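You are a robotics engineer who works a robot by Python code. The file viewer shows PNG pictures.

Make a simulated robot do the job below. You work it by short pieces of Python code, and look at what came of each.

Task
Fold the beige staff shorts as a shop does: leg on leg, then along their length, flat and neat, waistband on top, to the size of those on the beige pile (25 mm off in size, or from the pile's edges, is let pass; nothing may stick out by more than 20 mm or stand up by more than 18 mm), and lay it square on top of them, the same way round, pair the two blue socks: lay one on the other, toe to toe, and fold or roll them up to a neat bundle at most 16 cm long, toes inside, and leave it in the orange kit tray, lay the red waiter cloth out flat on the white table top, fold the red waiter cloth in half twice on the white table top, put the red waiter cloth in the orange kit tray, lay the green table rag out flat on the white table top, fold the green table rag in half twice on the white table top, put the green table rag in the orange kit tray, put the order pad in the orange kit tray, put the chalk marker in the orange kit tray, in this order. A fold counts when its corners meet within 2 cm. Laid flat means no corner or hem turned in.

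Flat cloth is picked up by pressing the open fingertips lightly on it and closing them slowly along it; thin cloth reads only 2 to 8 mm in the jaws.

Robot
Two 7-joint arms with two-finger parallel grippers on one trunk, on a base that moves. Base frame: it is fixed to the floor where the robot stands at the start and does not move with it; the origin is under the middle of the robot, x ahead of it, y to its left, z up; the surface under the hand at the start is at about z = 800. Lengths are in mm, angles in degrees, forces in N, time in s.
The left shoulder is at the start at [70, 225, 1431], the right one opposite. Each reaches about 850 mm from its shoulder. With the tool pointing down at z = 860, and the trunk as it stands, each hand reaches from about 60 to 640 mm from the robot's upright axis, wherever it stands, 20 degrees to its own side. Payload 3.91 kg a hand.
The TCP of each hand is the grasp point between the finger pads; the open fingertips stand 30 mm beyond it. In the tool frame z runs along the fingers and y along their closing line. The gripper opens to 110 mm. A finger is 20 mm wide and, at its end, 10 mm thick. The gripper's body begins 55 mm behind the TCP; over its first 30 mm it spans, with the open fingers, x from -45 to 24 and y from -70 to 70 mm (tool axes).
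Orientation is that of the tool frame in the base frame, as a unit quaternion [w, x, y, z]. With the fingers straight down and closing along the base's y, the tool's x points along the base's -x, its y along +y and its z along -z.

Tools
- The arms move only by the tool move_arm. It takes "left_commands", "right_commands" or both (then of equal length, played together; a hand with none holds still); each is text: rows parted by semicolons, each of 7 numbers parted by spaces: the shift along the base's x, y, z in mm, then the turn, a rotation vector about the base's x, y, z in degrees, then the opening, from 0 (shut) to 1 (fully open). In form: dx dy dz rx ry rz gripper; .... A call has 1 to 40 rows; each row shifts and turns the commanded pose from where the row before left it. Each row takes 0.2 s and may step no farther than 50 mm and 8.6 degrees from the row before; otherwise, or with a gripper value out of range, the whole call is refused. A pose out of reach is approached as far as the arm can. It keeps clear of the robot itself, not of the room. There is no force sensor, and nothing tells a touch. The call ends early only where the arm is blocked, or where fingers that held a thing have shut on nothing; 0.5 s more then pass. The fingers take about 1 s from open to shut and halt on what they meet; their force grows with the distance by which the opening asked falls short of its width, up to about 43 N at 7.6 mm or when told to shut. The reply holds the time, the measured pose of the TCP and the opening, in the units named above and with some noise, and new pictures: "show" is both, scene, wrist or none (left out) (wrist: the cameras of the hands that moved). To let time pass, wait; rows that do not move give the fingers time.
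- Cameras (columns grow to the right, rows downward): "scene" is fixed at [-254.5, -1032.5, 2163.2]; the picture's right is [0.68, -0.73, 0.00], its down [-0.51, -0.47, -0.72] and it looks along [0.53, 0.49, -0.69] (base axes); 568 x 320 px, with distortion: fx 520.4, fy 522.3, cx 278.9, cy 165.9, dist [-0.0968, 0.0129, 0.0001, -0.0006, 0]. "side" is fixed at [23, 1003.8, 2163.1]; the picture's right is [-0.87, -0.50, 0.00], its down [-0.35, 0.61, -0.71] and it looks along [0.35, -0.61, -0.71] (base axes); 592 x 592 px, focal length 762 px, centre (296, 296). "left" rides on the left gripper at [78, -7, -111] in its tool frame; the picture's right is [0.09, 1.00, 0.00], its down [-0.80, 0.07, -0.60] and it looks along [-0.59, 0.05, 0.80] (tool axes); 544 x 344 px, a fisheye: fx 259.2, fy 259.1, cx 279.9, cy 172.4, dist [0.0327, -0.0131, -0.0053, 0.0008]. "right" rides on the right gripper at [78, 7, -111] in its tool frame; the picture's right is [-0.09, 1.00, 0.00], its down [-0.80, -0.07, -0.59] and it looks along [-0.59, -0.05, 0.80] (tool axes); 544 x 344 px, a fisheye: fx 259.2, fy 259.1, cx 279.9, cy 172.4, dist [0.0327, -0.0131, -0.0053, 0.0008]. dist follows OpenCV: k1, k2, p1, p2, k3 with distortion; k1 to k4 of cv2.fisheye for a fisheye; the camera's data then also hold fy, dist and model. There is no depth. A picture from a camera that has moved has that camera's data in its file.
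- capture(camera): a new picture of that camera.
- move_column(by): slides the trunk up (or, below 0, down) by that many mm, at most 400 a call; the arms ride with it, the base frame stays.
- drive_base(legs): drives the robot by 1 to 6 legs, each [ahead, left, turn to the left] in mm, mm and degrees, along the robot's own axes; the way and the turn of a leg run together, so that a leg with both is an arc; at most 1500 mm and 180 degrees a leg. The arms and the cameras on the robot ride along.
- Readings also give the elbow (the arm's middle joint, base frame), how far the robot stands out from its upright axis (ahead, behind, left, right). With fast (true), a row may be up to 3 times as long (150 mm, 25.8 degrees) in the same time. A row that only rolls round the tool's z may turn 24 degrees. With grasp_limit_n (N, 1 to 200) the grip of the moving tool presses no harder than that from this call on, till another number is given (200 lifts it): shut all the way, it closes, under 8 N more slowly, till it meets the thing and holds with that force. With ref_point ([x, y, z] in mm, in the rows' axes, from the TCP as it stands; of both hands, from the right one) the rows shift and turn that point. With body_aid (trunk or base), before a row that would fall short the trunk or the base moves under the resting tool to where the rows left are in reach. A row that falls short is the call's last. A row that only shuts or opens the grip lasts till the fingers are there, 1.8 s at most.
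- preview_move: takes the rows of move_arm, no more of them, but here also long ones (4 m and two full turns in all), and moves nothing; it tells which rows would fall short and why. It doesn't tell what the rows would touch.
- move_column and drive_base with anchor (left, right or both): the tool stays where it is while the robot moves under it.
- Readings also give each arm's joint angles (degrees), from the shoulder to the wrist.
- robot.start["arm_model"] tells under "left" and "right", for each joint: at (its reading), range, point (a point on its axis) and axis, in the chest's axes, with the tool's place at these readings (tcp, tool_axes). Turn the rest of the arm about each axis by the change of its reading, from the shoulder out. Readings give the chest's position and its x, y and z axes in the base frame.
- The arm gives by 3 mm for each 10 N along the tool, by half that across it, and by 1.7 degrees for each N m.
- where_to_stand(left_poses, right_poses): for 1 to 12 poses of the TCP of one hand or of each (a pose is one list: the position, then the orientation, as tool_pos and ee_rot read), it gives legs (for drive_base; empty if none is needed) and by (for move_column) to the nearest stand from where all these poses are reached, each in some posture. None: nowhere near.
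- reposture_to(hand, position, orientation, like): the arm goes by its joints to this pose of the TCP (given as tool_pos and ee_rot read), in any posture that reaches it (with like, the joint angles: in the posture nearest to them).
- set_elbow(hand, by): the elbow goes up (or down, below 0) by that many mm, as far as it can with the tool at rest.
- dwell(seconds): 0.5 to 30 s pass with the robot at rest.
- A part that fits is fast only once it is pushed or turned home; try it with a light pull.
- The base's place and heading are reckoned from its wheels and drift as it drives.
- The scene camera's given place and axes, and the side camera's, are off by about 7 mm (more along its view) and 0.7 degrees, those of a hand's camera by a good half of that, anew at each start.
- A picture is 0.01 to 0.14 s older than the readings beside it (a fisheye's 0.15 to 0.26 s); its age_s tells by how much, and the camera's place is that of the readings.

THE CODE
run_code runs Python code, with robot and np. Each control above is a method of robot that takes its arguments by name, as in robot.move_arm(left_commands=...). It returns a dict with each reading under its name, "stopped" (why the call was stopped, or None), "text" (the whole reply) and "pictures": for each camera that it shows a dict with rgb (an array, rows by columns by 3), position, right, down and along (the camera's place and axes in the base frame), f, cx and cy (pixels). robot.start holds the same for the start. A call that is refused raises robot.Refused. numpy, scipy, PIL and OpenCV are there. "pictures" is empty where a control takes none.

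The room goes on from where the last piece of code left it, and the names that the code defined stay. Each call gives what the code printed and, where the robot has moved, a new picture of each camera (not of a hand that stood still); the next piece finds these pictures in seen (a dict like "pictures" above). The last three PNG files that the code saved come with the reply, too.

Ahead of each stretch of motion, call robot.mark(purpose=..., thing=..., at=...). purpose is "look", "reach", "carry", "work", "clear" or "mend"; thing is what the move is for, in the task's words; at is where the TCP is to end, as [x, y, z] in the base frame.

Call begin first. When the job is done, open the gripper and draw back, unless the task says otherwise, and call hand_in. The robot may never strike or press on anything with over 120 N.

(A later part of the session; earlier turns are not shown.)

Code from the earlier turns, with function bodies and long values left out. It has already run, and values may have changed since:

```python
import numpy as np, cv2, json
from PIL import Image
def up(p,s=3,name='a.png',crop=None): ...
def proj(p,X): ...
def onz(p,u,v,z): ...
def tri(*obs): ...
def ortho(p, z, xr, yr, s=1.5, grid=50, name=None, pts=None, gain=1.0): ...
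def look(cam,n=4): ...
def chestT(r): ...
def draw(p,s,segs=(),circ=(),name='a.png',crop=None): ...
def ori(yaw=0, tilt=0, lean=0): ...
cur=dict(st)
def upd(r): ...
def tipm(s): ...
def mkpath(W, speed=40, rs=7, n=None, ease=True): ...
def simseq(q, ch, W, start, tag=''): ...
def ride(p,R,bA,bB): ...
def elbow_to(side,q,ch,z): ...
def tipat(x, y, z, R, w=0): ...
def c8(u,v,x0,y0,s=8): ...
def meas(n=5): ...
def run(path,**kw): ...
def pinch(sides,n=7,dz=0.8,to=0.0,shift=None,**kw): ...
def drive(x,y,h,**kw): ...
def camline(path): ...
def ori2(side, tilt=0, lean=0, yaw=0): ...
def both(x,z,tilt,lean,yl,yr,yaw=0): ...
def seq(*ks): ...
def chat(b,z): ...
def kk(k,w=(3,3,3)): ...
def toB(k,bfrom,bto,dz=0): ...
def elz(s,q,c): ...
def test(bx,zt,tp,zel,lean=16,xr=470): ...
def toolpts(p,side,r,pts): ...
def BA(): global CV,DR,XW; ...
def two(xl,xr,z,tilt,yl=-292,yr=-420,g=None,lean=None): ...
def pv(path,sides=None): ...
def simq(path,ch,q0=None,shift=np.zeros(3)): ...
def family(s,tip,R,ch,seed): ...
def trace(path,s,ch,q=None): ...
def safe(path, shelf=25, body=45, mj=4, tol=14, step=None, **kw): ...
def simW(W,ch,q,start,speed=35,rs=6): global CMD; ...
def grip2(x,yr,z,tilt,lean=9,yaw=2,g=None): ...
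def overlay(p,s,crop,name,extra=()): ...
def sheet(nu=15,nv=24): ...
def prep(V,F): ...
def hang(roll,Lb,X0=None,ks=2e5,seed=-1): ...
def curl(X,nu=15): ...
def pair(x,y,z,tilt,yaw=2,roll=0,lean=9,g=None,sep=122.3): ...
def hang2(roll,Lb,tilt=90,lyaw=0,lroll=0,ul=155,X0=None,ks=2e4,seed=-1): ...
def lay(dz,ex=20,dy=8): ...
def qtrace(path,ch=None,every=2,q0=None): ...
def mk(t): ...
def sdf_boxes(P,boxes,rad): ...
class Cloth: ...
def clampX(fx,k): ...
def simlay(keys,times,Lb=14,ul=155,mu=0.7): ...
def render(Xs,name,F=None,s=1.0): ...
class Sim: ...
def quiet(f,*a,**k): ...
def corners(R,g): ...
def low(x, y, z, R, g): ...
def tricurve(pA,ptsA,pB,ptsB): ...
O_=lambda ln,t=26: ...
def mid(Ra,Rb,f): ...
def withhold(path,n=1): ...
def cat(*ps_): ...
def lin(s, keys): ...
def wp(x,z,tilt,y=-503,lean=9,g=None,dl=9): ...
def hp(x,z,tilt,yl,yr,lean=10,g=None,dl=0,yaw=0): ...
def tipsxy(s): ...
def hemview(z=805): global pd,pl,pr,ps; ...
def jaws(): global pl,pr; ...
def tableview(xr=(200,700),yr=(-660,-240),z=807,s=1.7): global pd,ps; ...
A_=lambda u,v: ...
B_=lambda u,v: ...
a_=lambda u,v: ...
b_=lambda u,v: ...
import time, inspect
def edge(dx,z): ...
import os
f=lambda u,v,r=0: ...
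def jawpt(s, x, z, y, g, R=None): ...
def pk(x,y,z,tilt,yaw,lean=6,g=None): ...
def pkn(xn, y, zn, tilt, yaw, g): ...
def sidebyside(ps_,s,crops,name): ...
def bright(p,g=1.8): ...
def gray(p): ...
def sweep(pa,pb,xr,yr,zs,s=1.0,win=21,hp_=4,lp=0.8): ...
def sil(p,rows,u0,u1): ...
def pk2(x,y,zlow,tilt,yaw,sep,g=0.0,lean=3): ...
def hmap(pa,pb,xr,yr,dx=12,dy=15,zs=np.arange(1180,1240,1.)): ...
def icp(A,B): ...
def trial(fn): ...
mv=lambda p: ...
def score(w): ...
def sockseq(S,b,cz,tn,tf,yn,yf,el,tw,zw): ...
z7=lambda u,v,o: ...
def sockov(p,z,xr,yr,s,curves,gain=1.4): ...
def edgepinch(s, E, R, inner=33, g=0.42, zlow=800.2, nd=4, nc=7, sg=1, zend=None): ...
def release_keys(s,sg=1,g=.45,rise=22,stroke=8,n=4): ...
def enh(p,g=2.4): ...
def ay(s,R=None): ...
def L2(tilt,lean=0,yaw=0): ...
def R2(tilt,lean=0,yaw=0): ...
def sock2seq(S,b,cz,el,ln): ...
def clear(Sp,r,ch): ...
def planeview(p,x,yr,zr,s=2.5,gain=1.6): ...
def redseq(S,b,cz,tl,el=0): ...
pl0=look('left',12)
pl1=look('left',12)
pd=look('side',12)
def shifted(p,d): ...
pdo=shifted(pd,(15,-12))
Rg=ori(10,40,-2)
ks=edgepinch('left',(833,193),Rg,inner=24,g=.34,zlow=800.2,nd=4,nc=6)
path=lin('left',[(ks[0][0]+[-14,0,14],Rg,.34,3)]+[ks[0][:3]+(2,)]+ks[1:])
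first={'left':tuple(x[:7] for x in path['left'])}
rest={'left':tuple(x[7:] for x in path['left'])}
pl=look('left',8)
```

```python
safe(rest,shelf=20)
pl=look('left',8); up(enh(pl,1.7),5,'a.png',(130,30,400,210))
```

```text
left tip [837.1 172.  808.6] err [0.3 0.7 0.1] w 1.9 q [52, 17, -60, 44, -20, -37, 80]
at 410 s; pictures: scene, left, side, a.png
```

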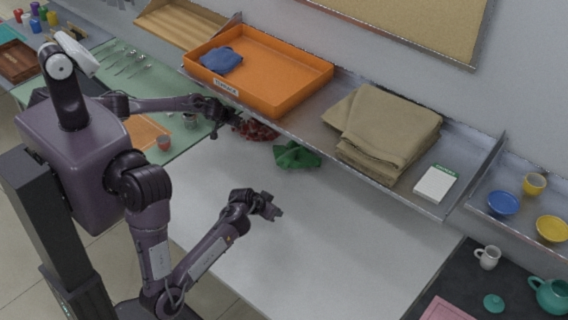

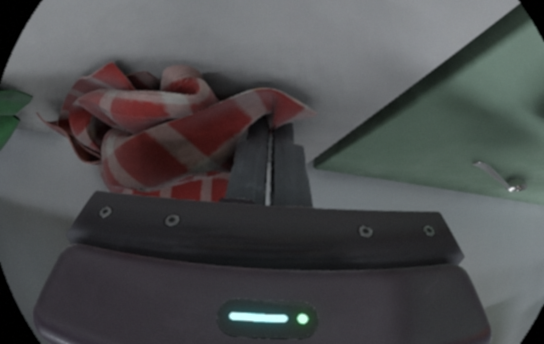

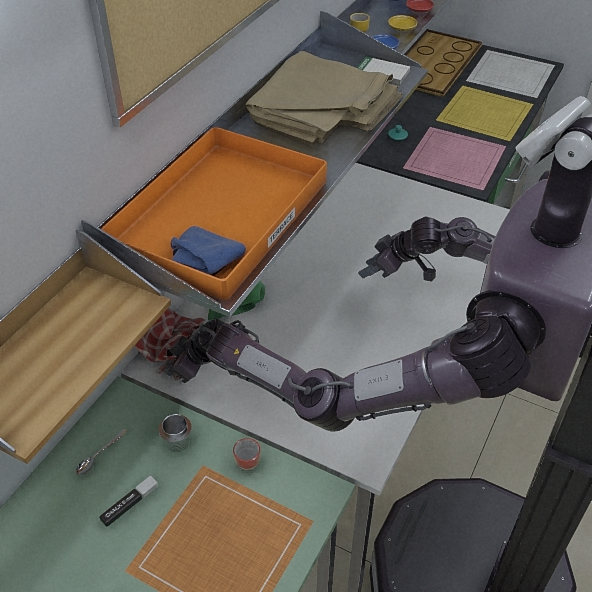

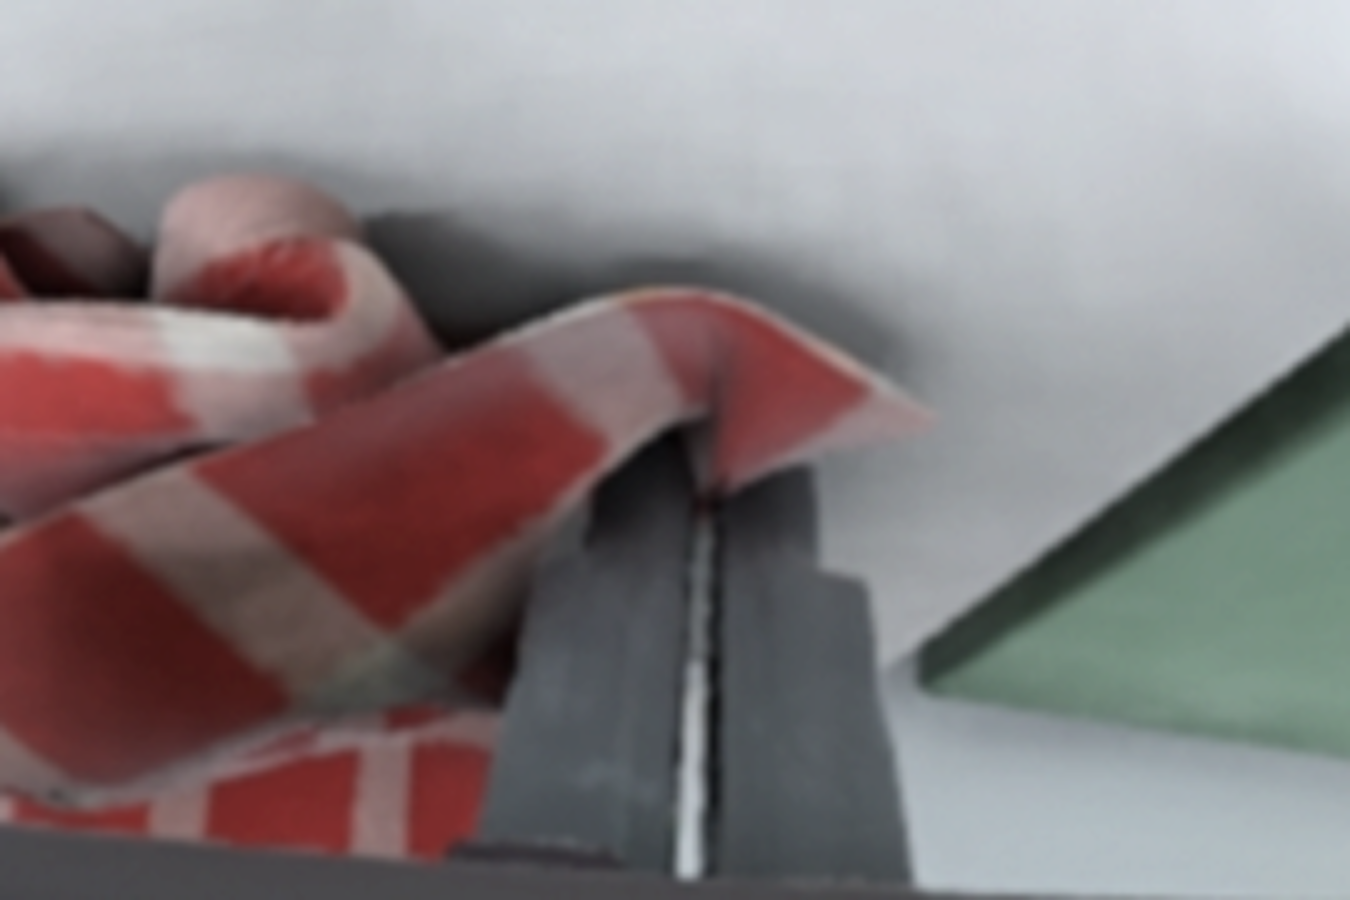

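```python
robot.mark(purpose='work',thing='red waiter cloth',at=[480,100,1380])
path=mkpath({'left':[((815,165,845),ori(5,44),0),((690,130,905),ori(0,48),0)]},speed=24); print(simq(path,chestT(cur))); safe(path,shelf=20,step=5)
drive(-110,-40,0)
ps=look('scene',8); pd=look('side',8); pl=look('left',8)
Image.fromarray(np.hstack([ortho(p,810,(400,950),(-200,260),1.5,50,gain=1.4) for p in(ps,pd)])).save('a.png')
```

```text
{'left': ([33, 46, 84, 99], 42, 0, [39, 44, -63, 102, -19, -57, 87])}
left tip [776.4 155.4 875.2] err [ 0.4  1.5 -0.7] w 2.1 q [46, 34, -61, 79, -23, -48, 85]
left tip [690.5 131.1 904.8] err [ 0.6  1.1 -0.1] w 2.1 q [40, 45, -63, 102, -20, -57, 88]
left [484.1, 111.5, 924.9] w 2.1 q [40.2, 44.8, -63.3, 102.5, -20.4, -56.8, 88.3]
right [357.6, -301.7, 898.5] w 33.4 q [-20.0, 16.9, 4.8, 121.8, -24.6, -58.6, 33.4]
base [-104.0, -43.0, 0.1] chest [-102.8, -42.7, 1277.8] t 415.1
at 415 s; pictures: scene, right, left, side, a.png
```

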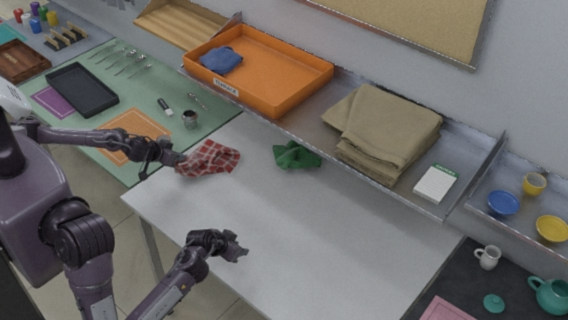

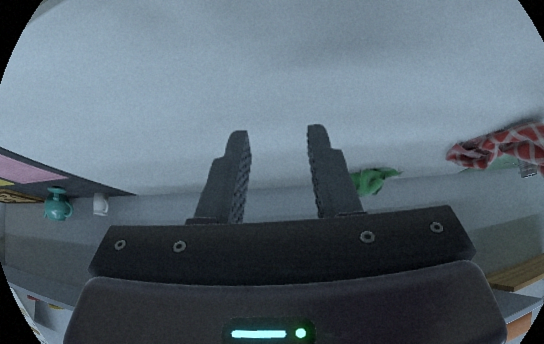

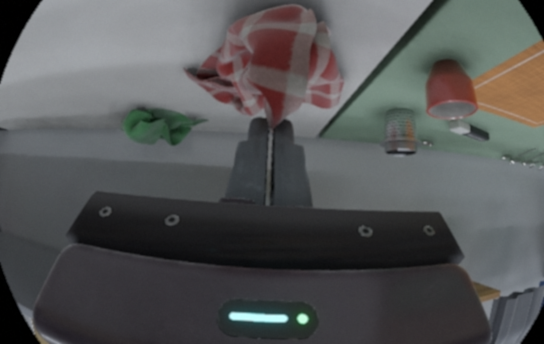

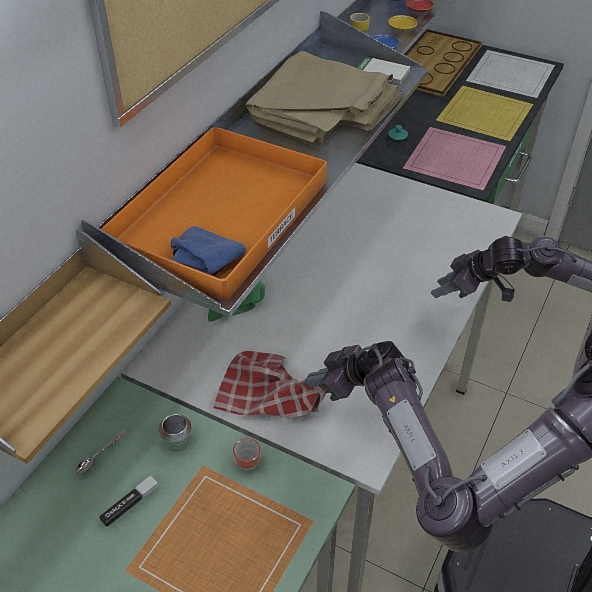

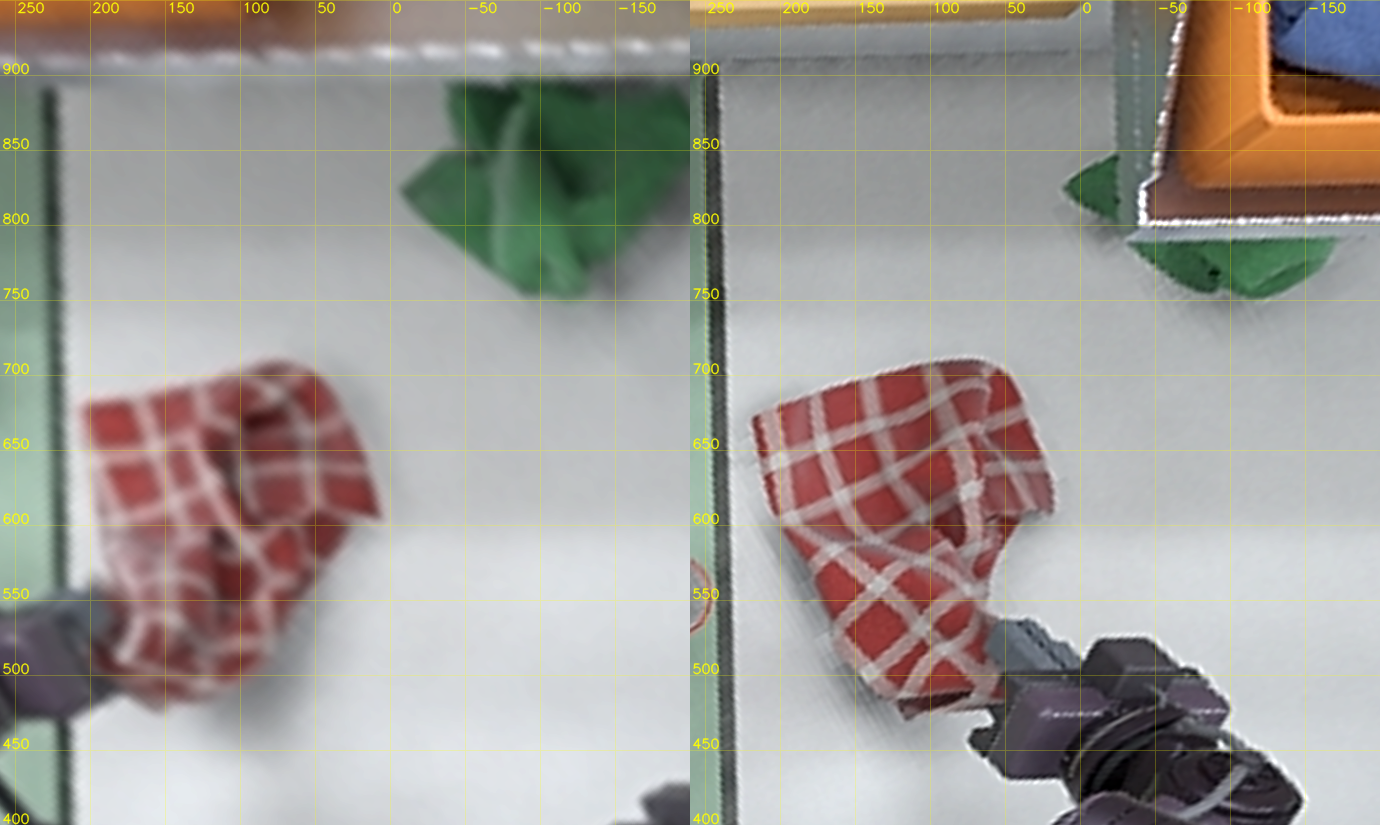

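```python
for tl,x,z in((75,470,1260),(65,470,1260),(70,500,1240)):
    path=mkpath({'left':[((495,90,1060),ori(-5,56),0),((x,30,z),ori(-15,tl),0)]},speed=32); print(tl,x,z,simq(path,chestT(cur)))
path=mkpath({'left':[((495,90,1060),ori(-5,56),0),((470,30,1260),ori(-15,72),0)]},speed=32); safe(path)
upd(robot.dwell(seconds=1))
ps=look('scene',8); pd=look('side',8); pl=look('left',8); pr=look('right',8)
sidebyside([enh(ps,1.4),enh(pd,1.4)],4.5,[(110,30,270,210),(250,220,410,400)],'a.png')
```

```text
75 470 1260 {'left': ([130, 99, 415, 99], 13, 0, [55, 33, -31, 126, -71, -62, 110])}
65 470 1260 {'left': ([130, 99, 415, 99], 0, 0, [82, 39, -52, 120, -84, -45, 138])}
70 500 1240 {'left': ([127, 99, 416, 99], 13, 0, [56, 31, -32, 118, -70, -60, 107])}
{'left': ([130, 99, 415, 99], 0, 0, [58, 29, -29, 123, -84, -61, 119])}
Traceback (most recent call last):
  File "code222", line 3, in <module>
    path=mkpath({'left':[((495,90,1060),ori(-5,56),0),((470,30,1260),ori(-15,72),0)]},speed=32); safe(path)
                                                                                                 ~~~~^^^^^^
  File "code59", line 6, in safe
    if bad: print(o); raise RuntimeError('margins')
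                      ^^^^^^^^^^^^^^^^^^^^^^^^^^^^^
RuntimeError: margins
at 415 s; pictures: none, as the robot has not moved
```

```python
path=mkpath({'left':[((495,90,1060),ori(-5,58),0),((490,30,1260),ori(-15,77),0)]},speed=32); print(simq(path,chestT(cur))); safe(path)
ps=look('scene',8); pd=look('side',8); pl=look('left',8); pr=look('right',8)
sidebyside([enh(ps,1.4),enh(pd,1.4)],4.5,[(110,30,270,210),(250,220,410,400)],'a.png')
```

```text
{'left': ([130, 99, 416, 99], 19, 0, [55, 38, -36, 124, -53, -60, 99])}
left tip [ 490.3   29.4 1260. ] err [ 0.2 -0.7  0.1] w 1.9 q [55, 38, -36, 125, -55, -61, 100]
at 424 s; pictures: scene, left, side, a.png
```

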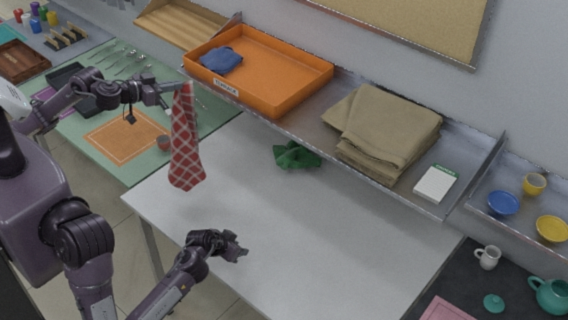

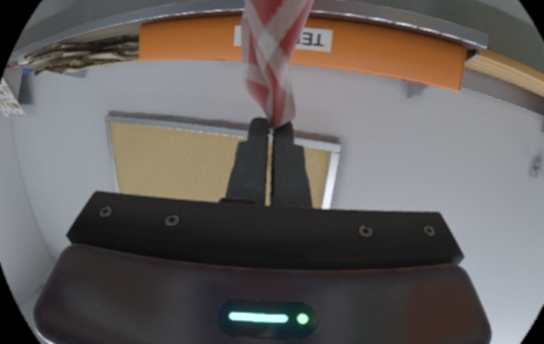

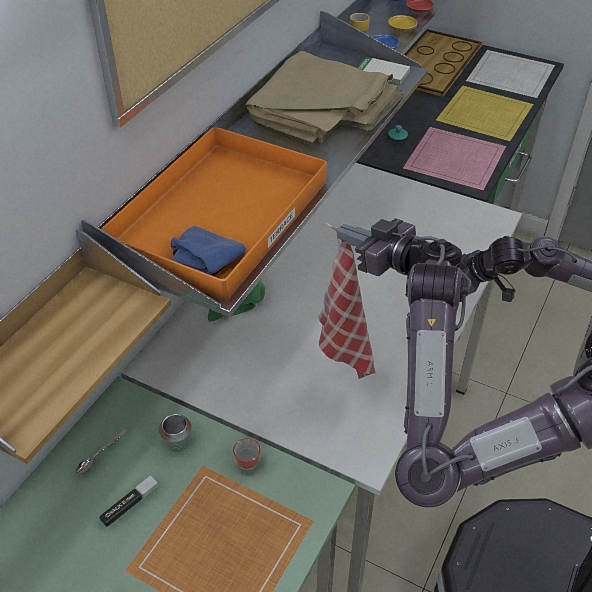

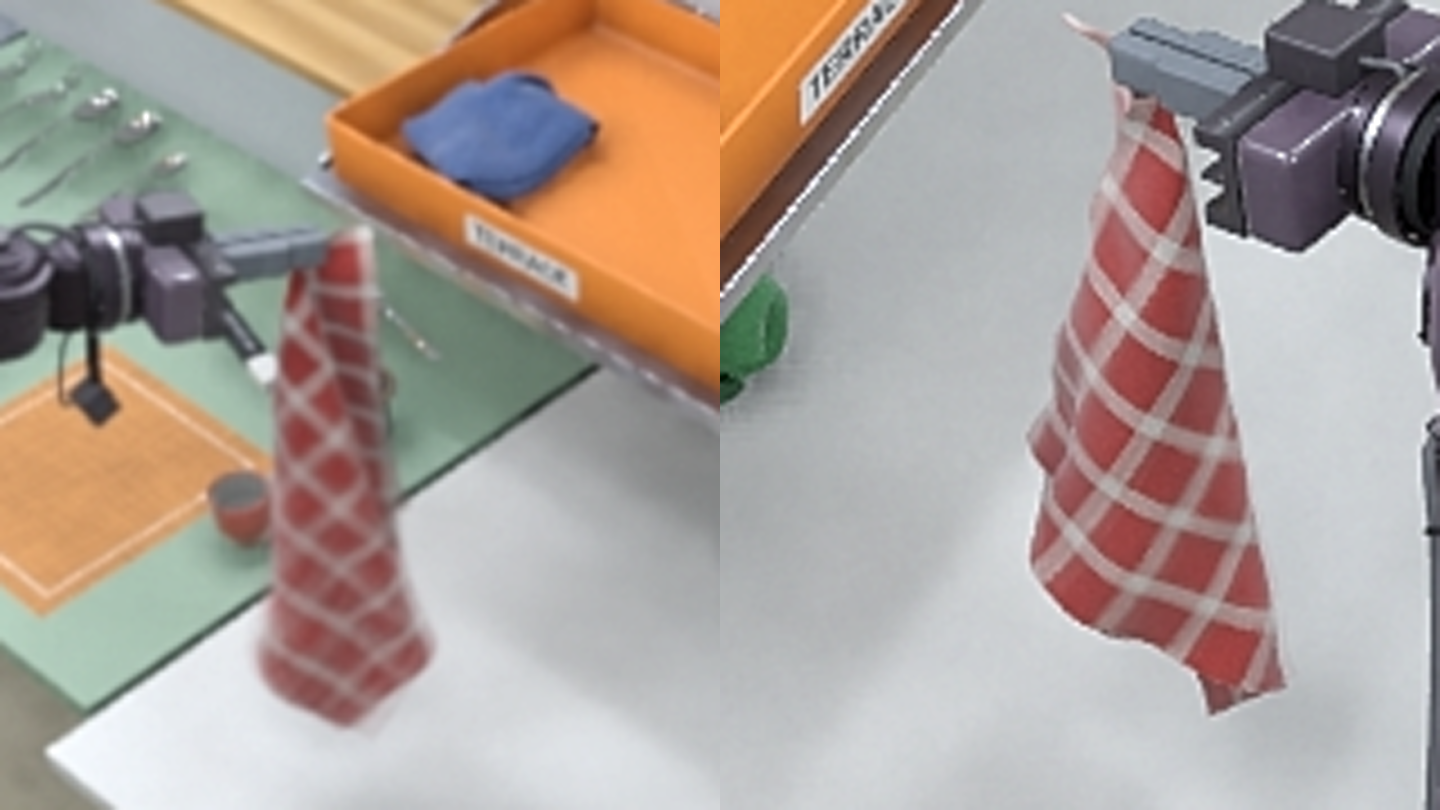

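```python
a=look('side',1)['rgb'].astype(int); time.sleep(2); b=look('side',1)['rgb'].astype(int); print(np.abs(a-b)[240:390,310:385].mean(),np.abs(a-b)[440:500,310:340].mean())
time.sleep(2)
ps=look('scene',10); pd=look('side',10); pr=look('right',8)
sidebyside([enh(ps,1.5),enh(pd,1.5)],7,[(150,70,230,200),(305,250,385,380)],'a.png')
up(enh(pr,1.8),3,'b.png')
```

```text
2.024948148148148 2.042962962962963
at 424 s; pictures: a.png, b.png
```

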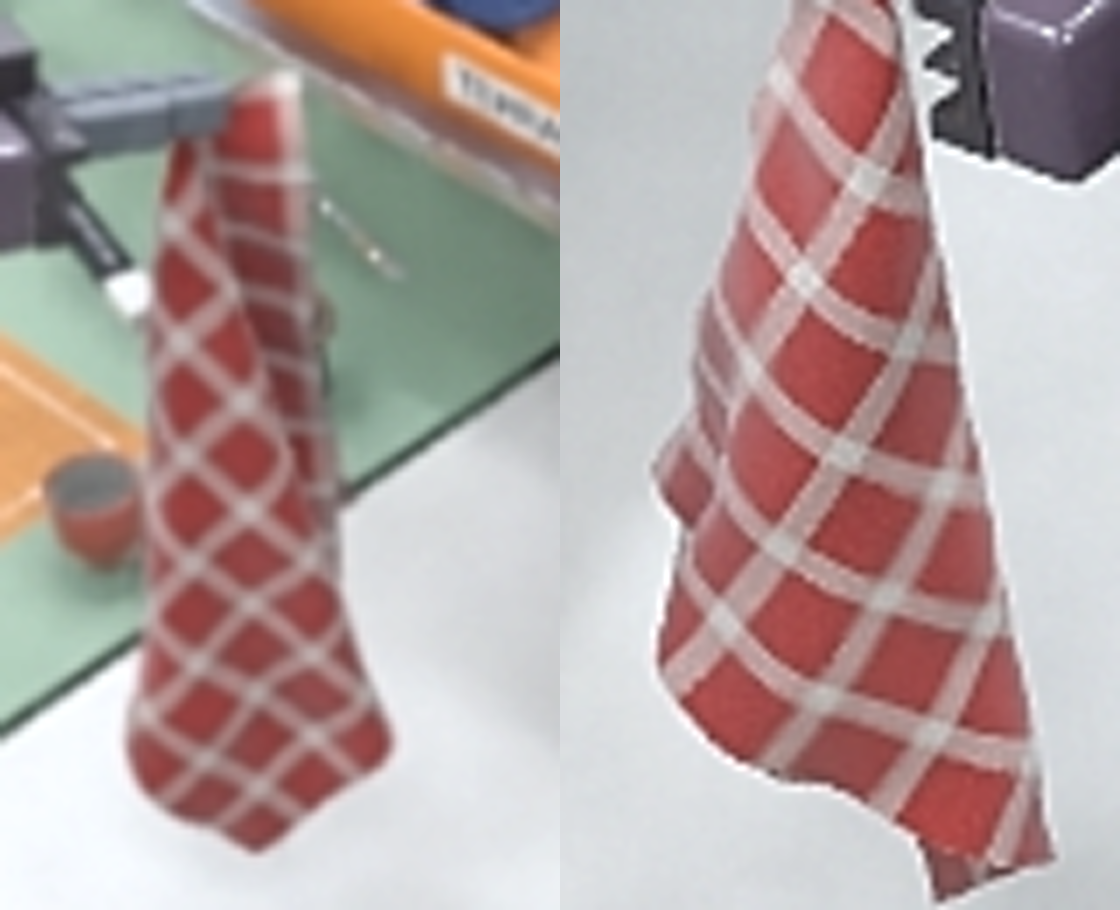

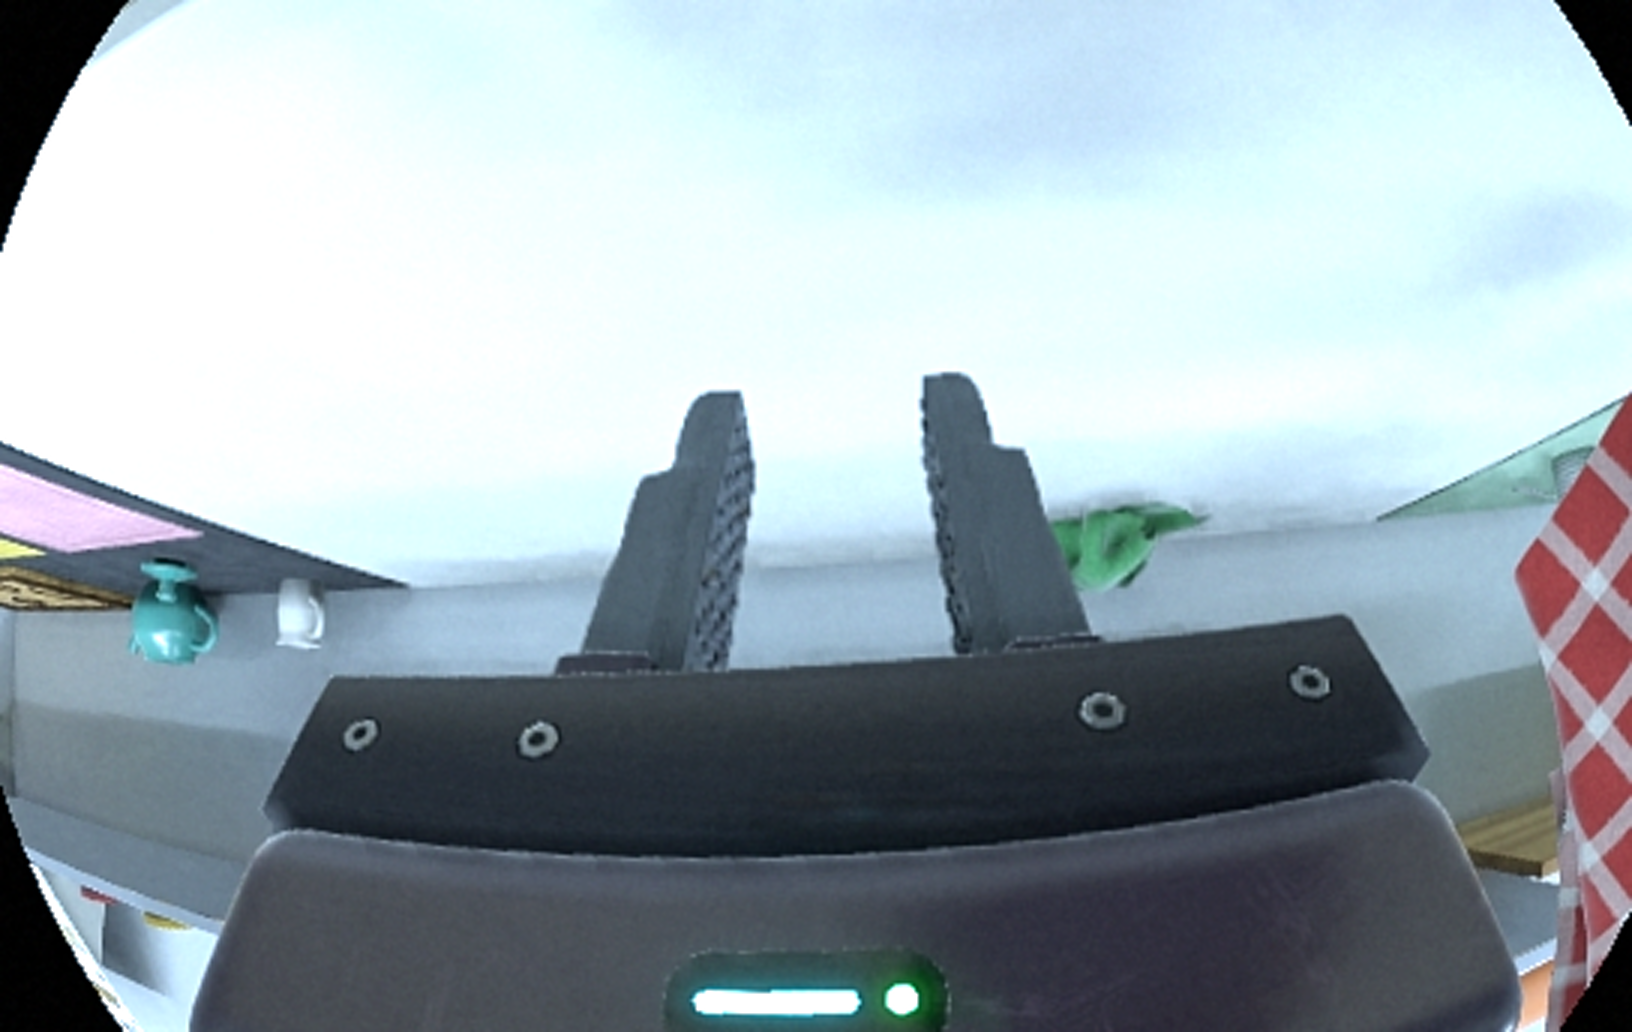

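```python
z7=lambda u,v,o:((u+.5)/7-.5+o[0],(v+.5)/7-.5+o[1])
A=(150,70);B=(305,250)
print('bottom',tri((ps,*z7(258,850,A)),(pd,*z7(937-560,900,B))),tri((ps,*z7(258,850,A)),(pd,*z7(1055-560,858,B))))
print('top corner',tri((ps,*z7(297,72,A)),(pd,326,223)),'tip',tipm('left').round())
print('fingertip',tri((ps,*z7(228,100,A)),(pd,337.5,231)))
pdo=shifted(pd,(15,-10)); pso=shifted(ps,(15,-10))
print('B corner?',tri((pdo,*z7(652-560,470,B)),(pr,516.3,258)))
print('right bulge',tri((pso,*z7(394,750,A)),(pr,505,191)))
for z in(940,960,980,1000): print(z,onz(pd,*z7(92,470,B),z).round(),proj(ps,onz(pd,*z7(92,470,B),z)).round(1),((proj(ps,onz(pd,*z7(92,470,B),z))-A)*7).round())
```

```text
bottom (array([421.5,  20. , 850.5]), [0.8, 0.8]) (array([3.997e+02, 3.000e-01, 8.732e+02]), [10.0, 10.0])
top corner (array([ 513.4,   24.4, 1255.7]), [1.5, 1.5]) tip [ 490.   29. 1260.]
fingertip (array([ 483.9,   33.3, 1254.1]), [0.1, 0.1])
B corner? (array([ 532.9,   24.6, 1007.4]), [0.8, 0.8])
right bulge (array([491.5, -33.1, 909.3]), [3.1, 3.1])
940 [547. -23. 940.] [219.7 159.1] [488. 624.]
960 [539.  -6. 960.] [213.9 153.7] [447. 586.]
980 [530.  11. 980.] [208.1 148.3] [407. 548.]
1000 [ 522.   27. 1000.] [202.2 142.8] [365. 510.]
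at 424 s; pictures: none, as the robot has not moved
```

```python
best=None
for yl,yr_,tr,xr_ in((-65,65,72,470),(-65,55,72,450),(-75,70,65,470),(-75,60,80,450)):
    path=mkpath({'left':[((495,40,1262),ori(yl,77),0)],'right':[((xr_,-140,965),ori(yr_,tr),.4)]},speed=30,rs=6); print(yl,yr_,tr,simq(path,chestT(cur)))
```

```text
-65 65 72 {'left': ([117, 99, 375, 99], 19, 0, [57, 48, -30, 98, -56, 16, 68]), 'right': ([143, 99, 399, 99], 9, 0, [18, 20, 2, 82, -74, -4, 16])}
-65 55 72 {'left': ([117, 99, 375, 99], 19, 0, [57, 48, -30, 98, -55, 16, 68]), 'right': ([174, 99, 439, 99], 21, 0, [5, 19, 3, 97, -63, -8, 22])}
-75 70 65 {'left': ([101, 99, 355, 99], 19, 0, [64, 45, -35, 87, -62, 27, 59]), 'right': ([126, 99, 387, 99], 1, 0, [25, 19, 1, 77, -82, -10, 17])}
-75 60 80 {'left': ([101, 99, 355, 99], 19, 0, [64, 45, -35, 87, -62, 27, 59]), 'right': ([178, 84, 431, 99], 19, 0, [7, 20, 2, 89, -64, 5, 16])}
at 424 s; pictures: none, as the robot has not moved
```

```python
robot.mark(purpose='reach',thing='red waiter cloth',at=[470,-40,1000])
path=mkpath({'left':[((495,40,1262),ori(-70,77),0)],'right':[((450,-140,965),ori(56,72),.4)]},speed=30,rs=5.5); safe(path)
time.sleep(2.5)
ps=look('scene',10); pd=look('side',10); pr=look('right',8)
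sidebyside([enh(ps,1.5),enh(pd,1.5)],5,[(140,60,260,210),(280,230,400,380)],'a.png')
up(enh(pr,1.5),3,'b.png')
```

```text
left tip [ 495.6   39.6 1262.5] err [ 0.5 -0.4  0.4] w 1.9 q [59, 46, -30, 94, -60, 21, 64]
right tip [ 449.5 -140.3  965.3] err [-0.5 -0.3  0.2] w 43.5 q [5, 20, 2, 98, -63, -7, 22]
at 429 s; pictures: scene, right, left, side, a.png, b.png
```

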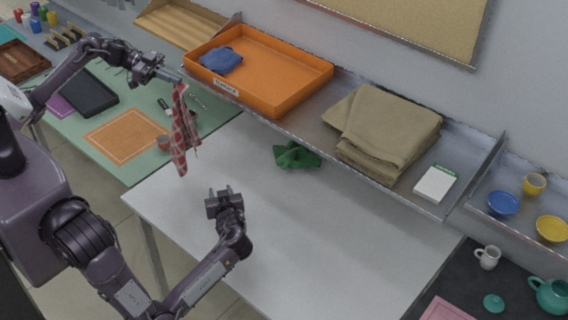

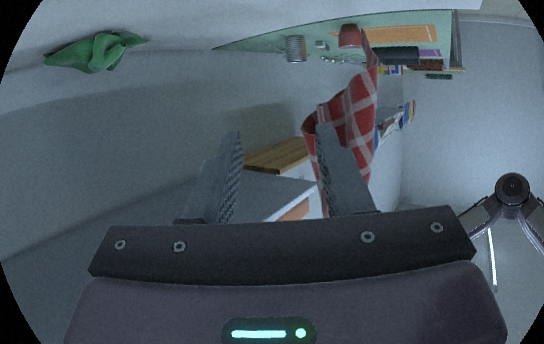

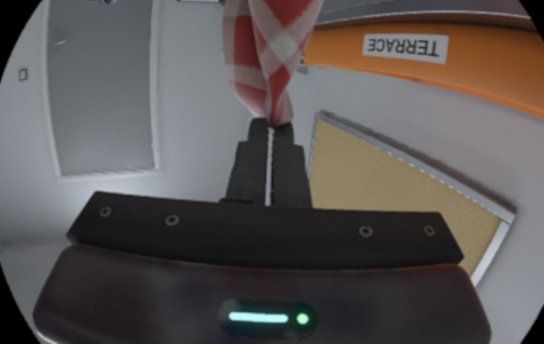

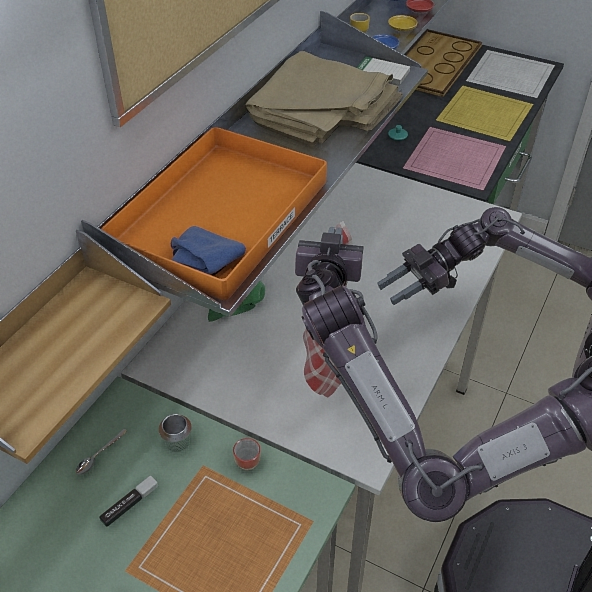

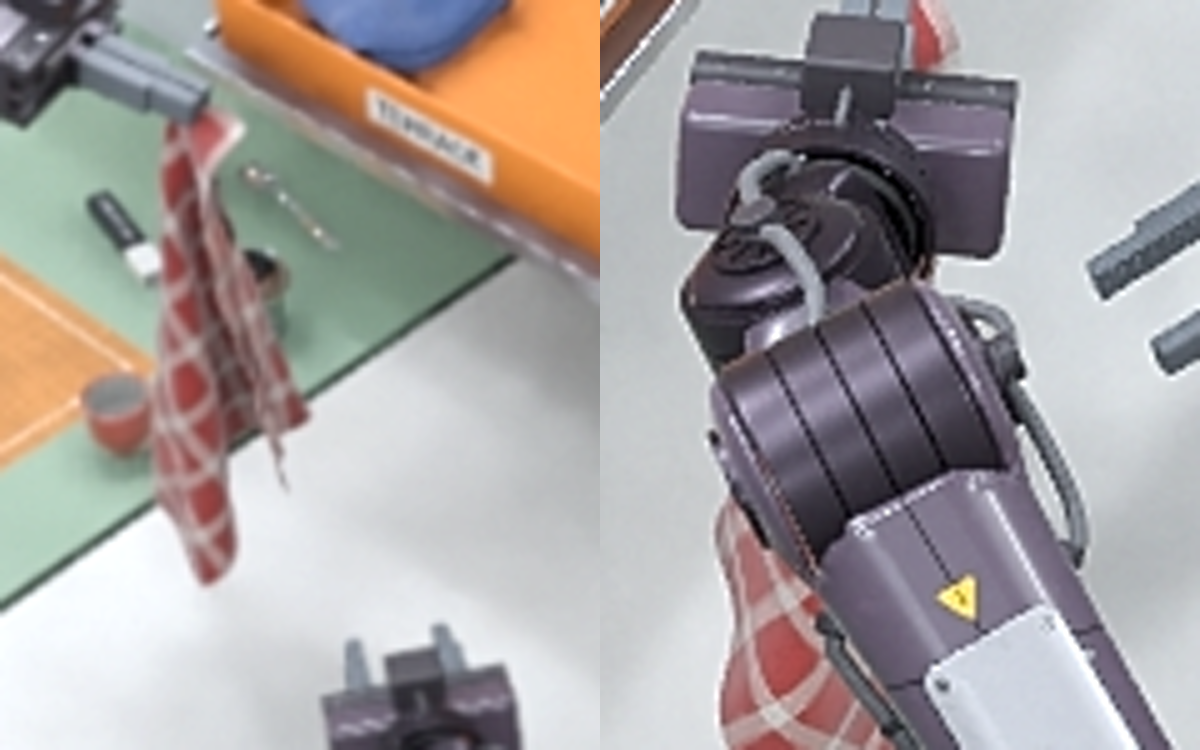

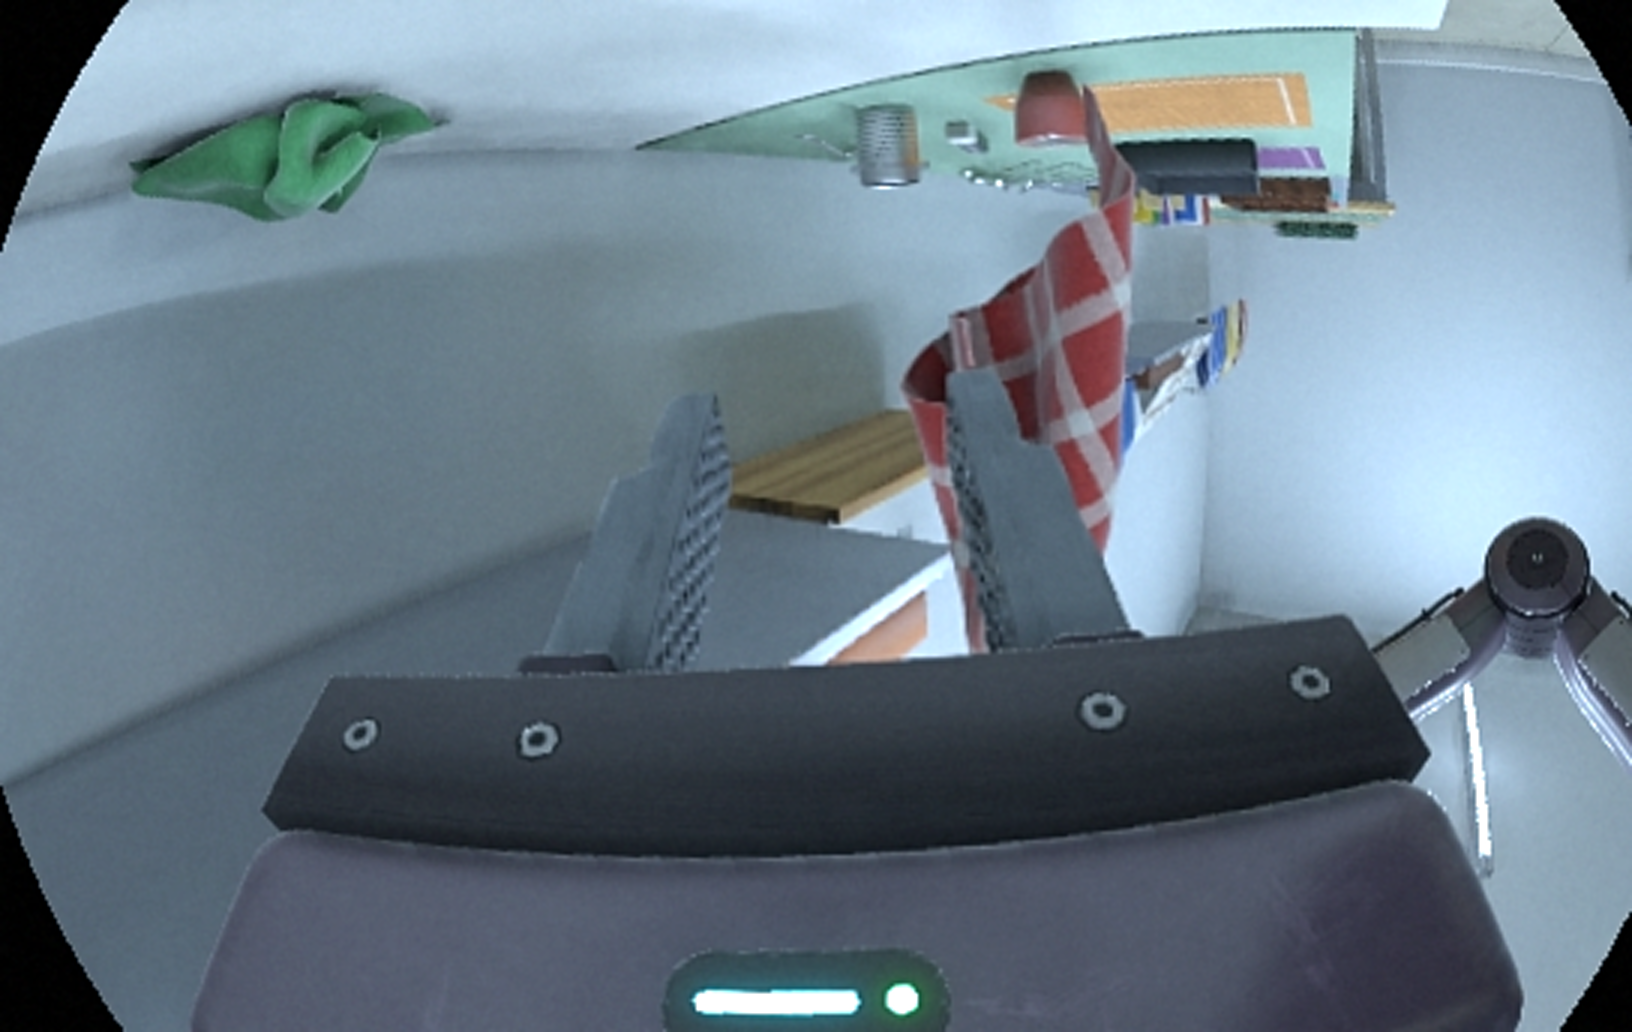

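```python
def ovl(cams,crops,s,name):
    ims=[]
    for p,c in zip(cams,crops):
        overlay(enh(p,1.5),s,c,'t.png'); ims.append(np.array(Image.open('t.png')))
    h=min(i.shape[0] for i in ims); os.remove('t.png'); Image.fromarray(np.hstack([i[:h] for i in ims])).save(name)
OFF=np.array([10,-6.]); pso=shifted(ps,OFF); pdo=shifted(pd,OFF)
ovl([pso,pdo],[(195,170,255,230),(365,250,445,310)],10,'a.png')
print('B',tri((pso,197.2,157.6),(pr,319.7,104.7)))
print('A',tri((pso,201.6,143.2),(pr,300.7,128)),tri((pso,201.6,143.2),(pr,315,134)))
print('bottom',tri((pso,181.3,176.5),(pr,361.5,28.5)))
print('top',tri((pso,188.2,84.6),(pdo,343,222)))
sidebyside([enh(ps,1.6)],14,[(165,110,215,180)],'b.png'); up(enh(pr,1.7),9,'c.png',(285,70,385,160))
```

```text
B (array([500.8,  17.4, 957.2]), [0.7, 0.7])
A (array([537.5,  31.2, 988.7]), [1.1, 1.1]) (array([524. ,  27. , 996.9]), [7.5, 7.5])
bottom (array([460. ,  70.8, 861.8]), [1.0, 1.0])
top (array([ 496.4,    3.8, 1259.4]), [2.2, 2.2])
at 429 s; pictures: a.png, b.png, c.png
```

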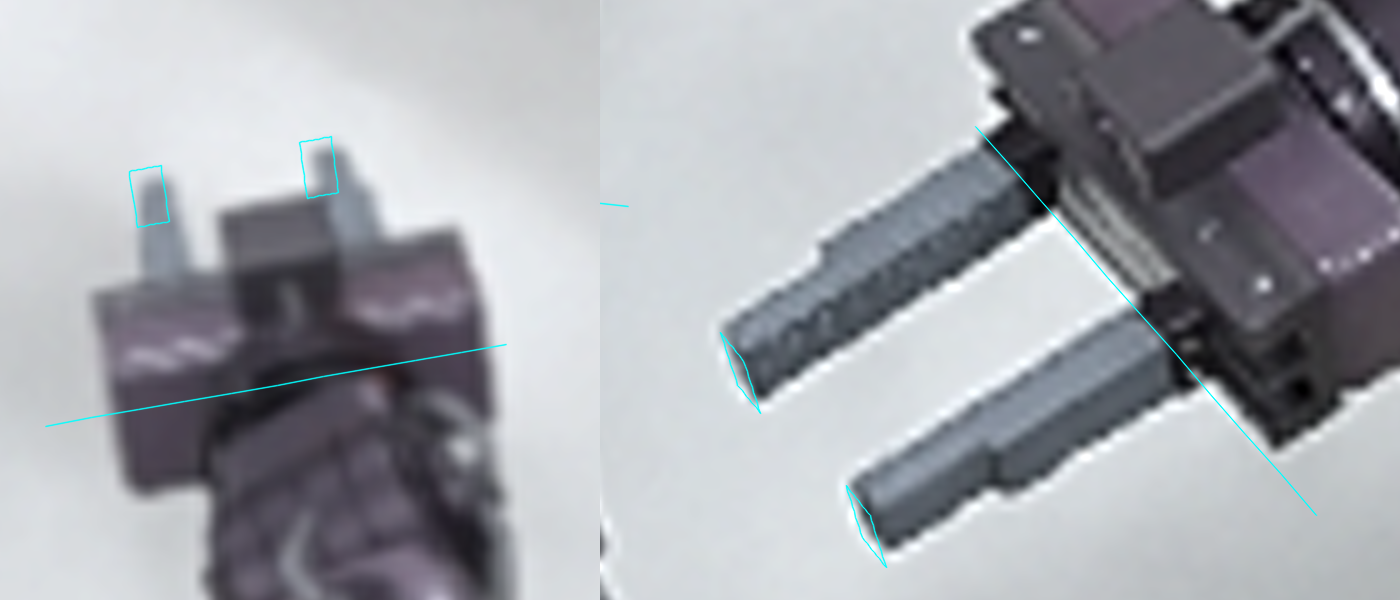

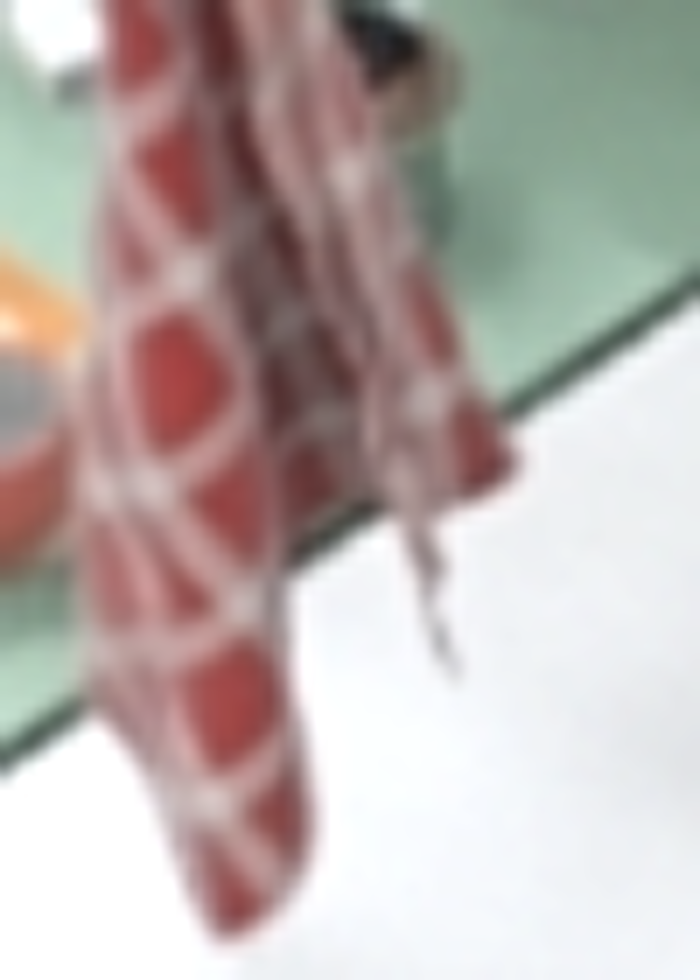

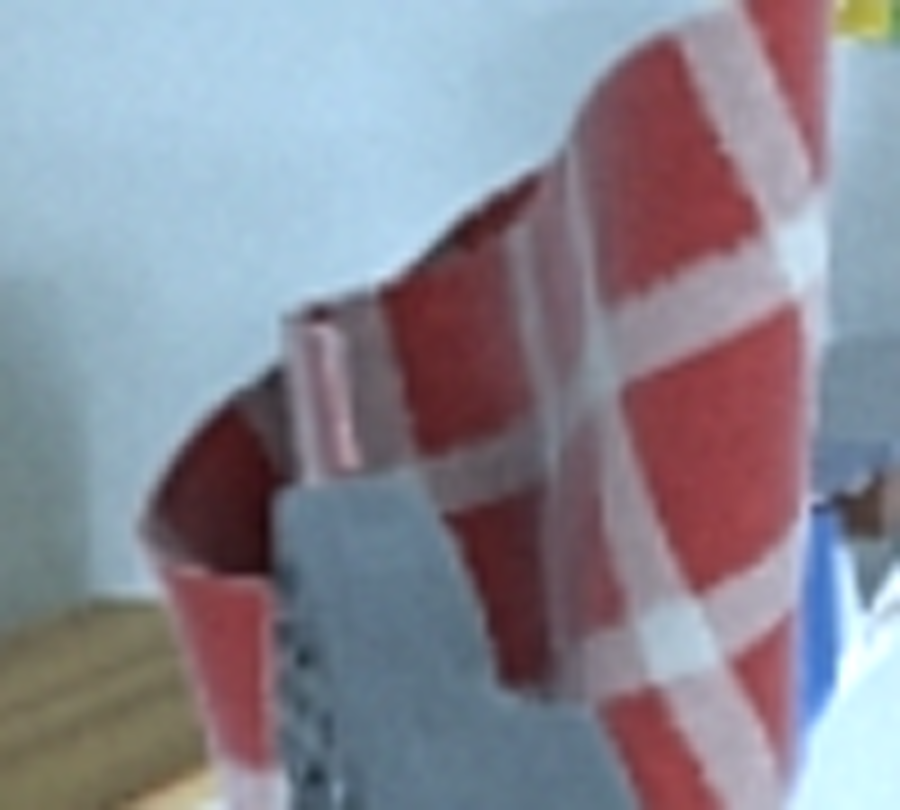

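```python
Rb=ori(61,78); Bc=np.array([501.5,16.5,957]); d=Rb[:,2]
tb=Bc+[0,0,13]+d*22
path=mkpath({'right':[(tb-d*60,Rb,.32)]},speed=28,rs=5.5); print(simq(path,chestT(cur))); safe(path)
pr0=pr; pr=look('right',8); ps=look('scene',10); pso=shifted(ps,OFF)
draw(enh(pr,1.7),5,[(tb-d*22,tb),(Bc,Bc+[0,0,30])],(),'a.png',(190,20,400,220)); ovl([pso],[(170,120,240,200)],10,'b.png')
```

```text
{'right': ([140, 99, 395, 85], 21, 0, [16, 9, -10, 86, -56, -8, 15])}
right tip [483.3 -15.8 977.1] err [-0.2  0.2 -0.7] w 34.4 q [15, 9, -9, 87, -56, -9, 15]
at 431 s; pictures: scene, right, side, a.png, b.png
```

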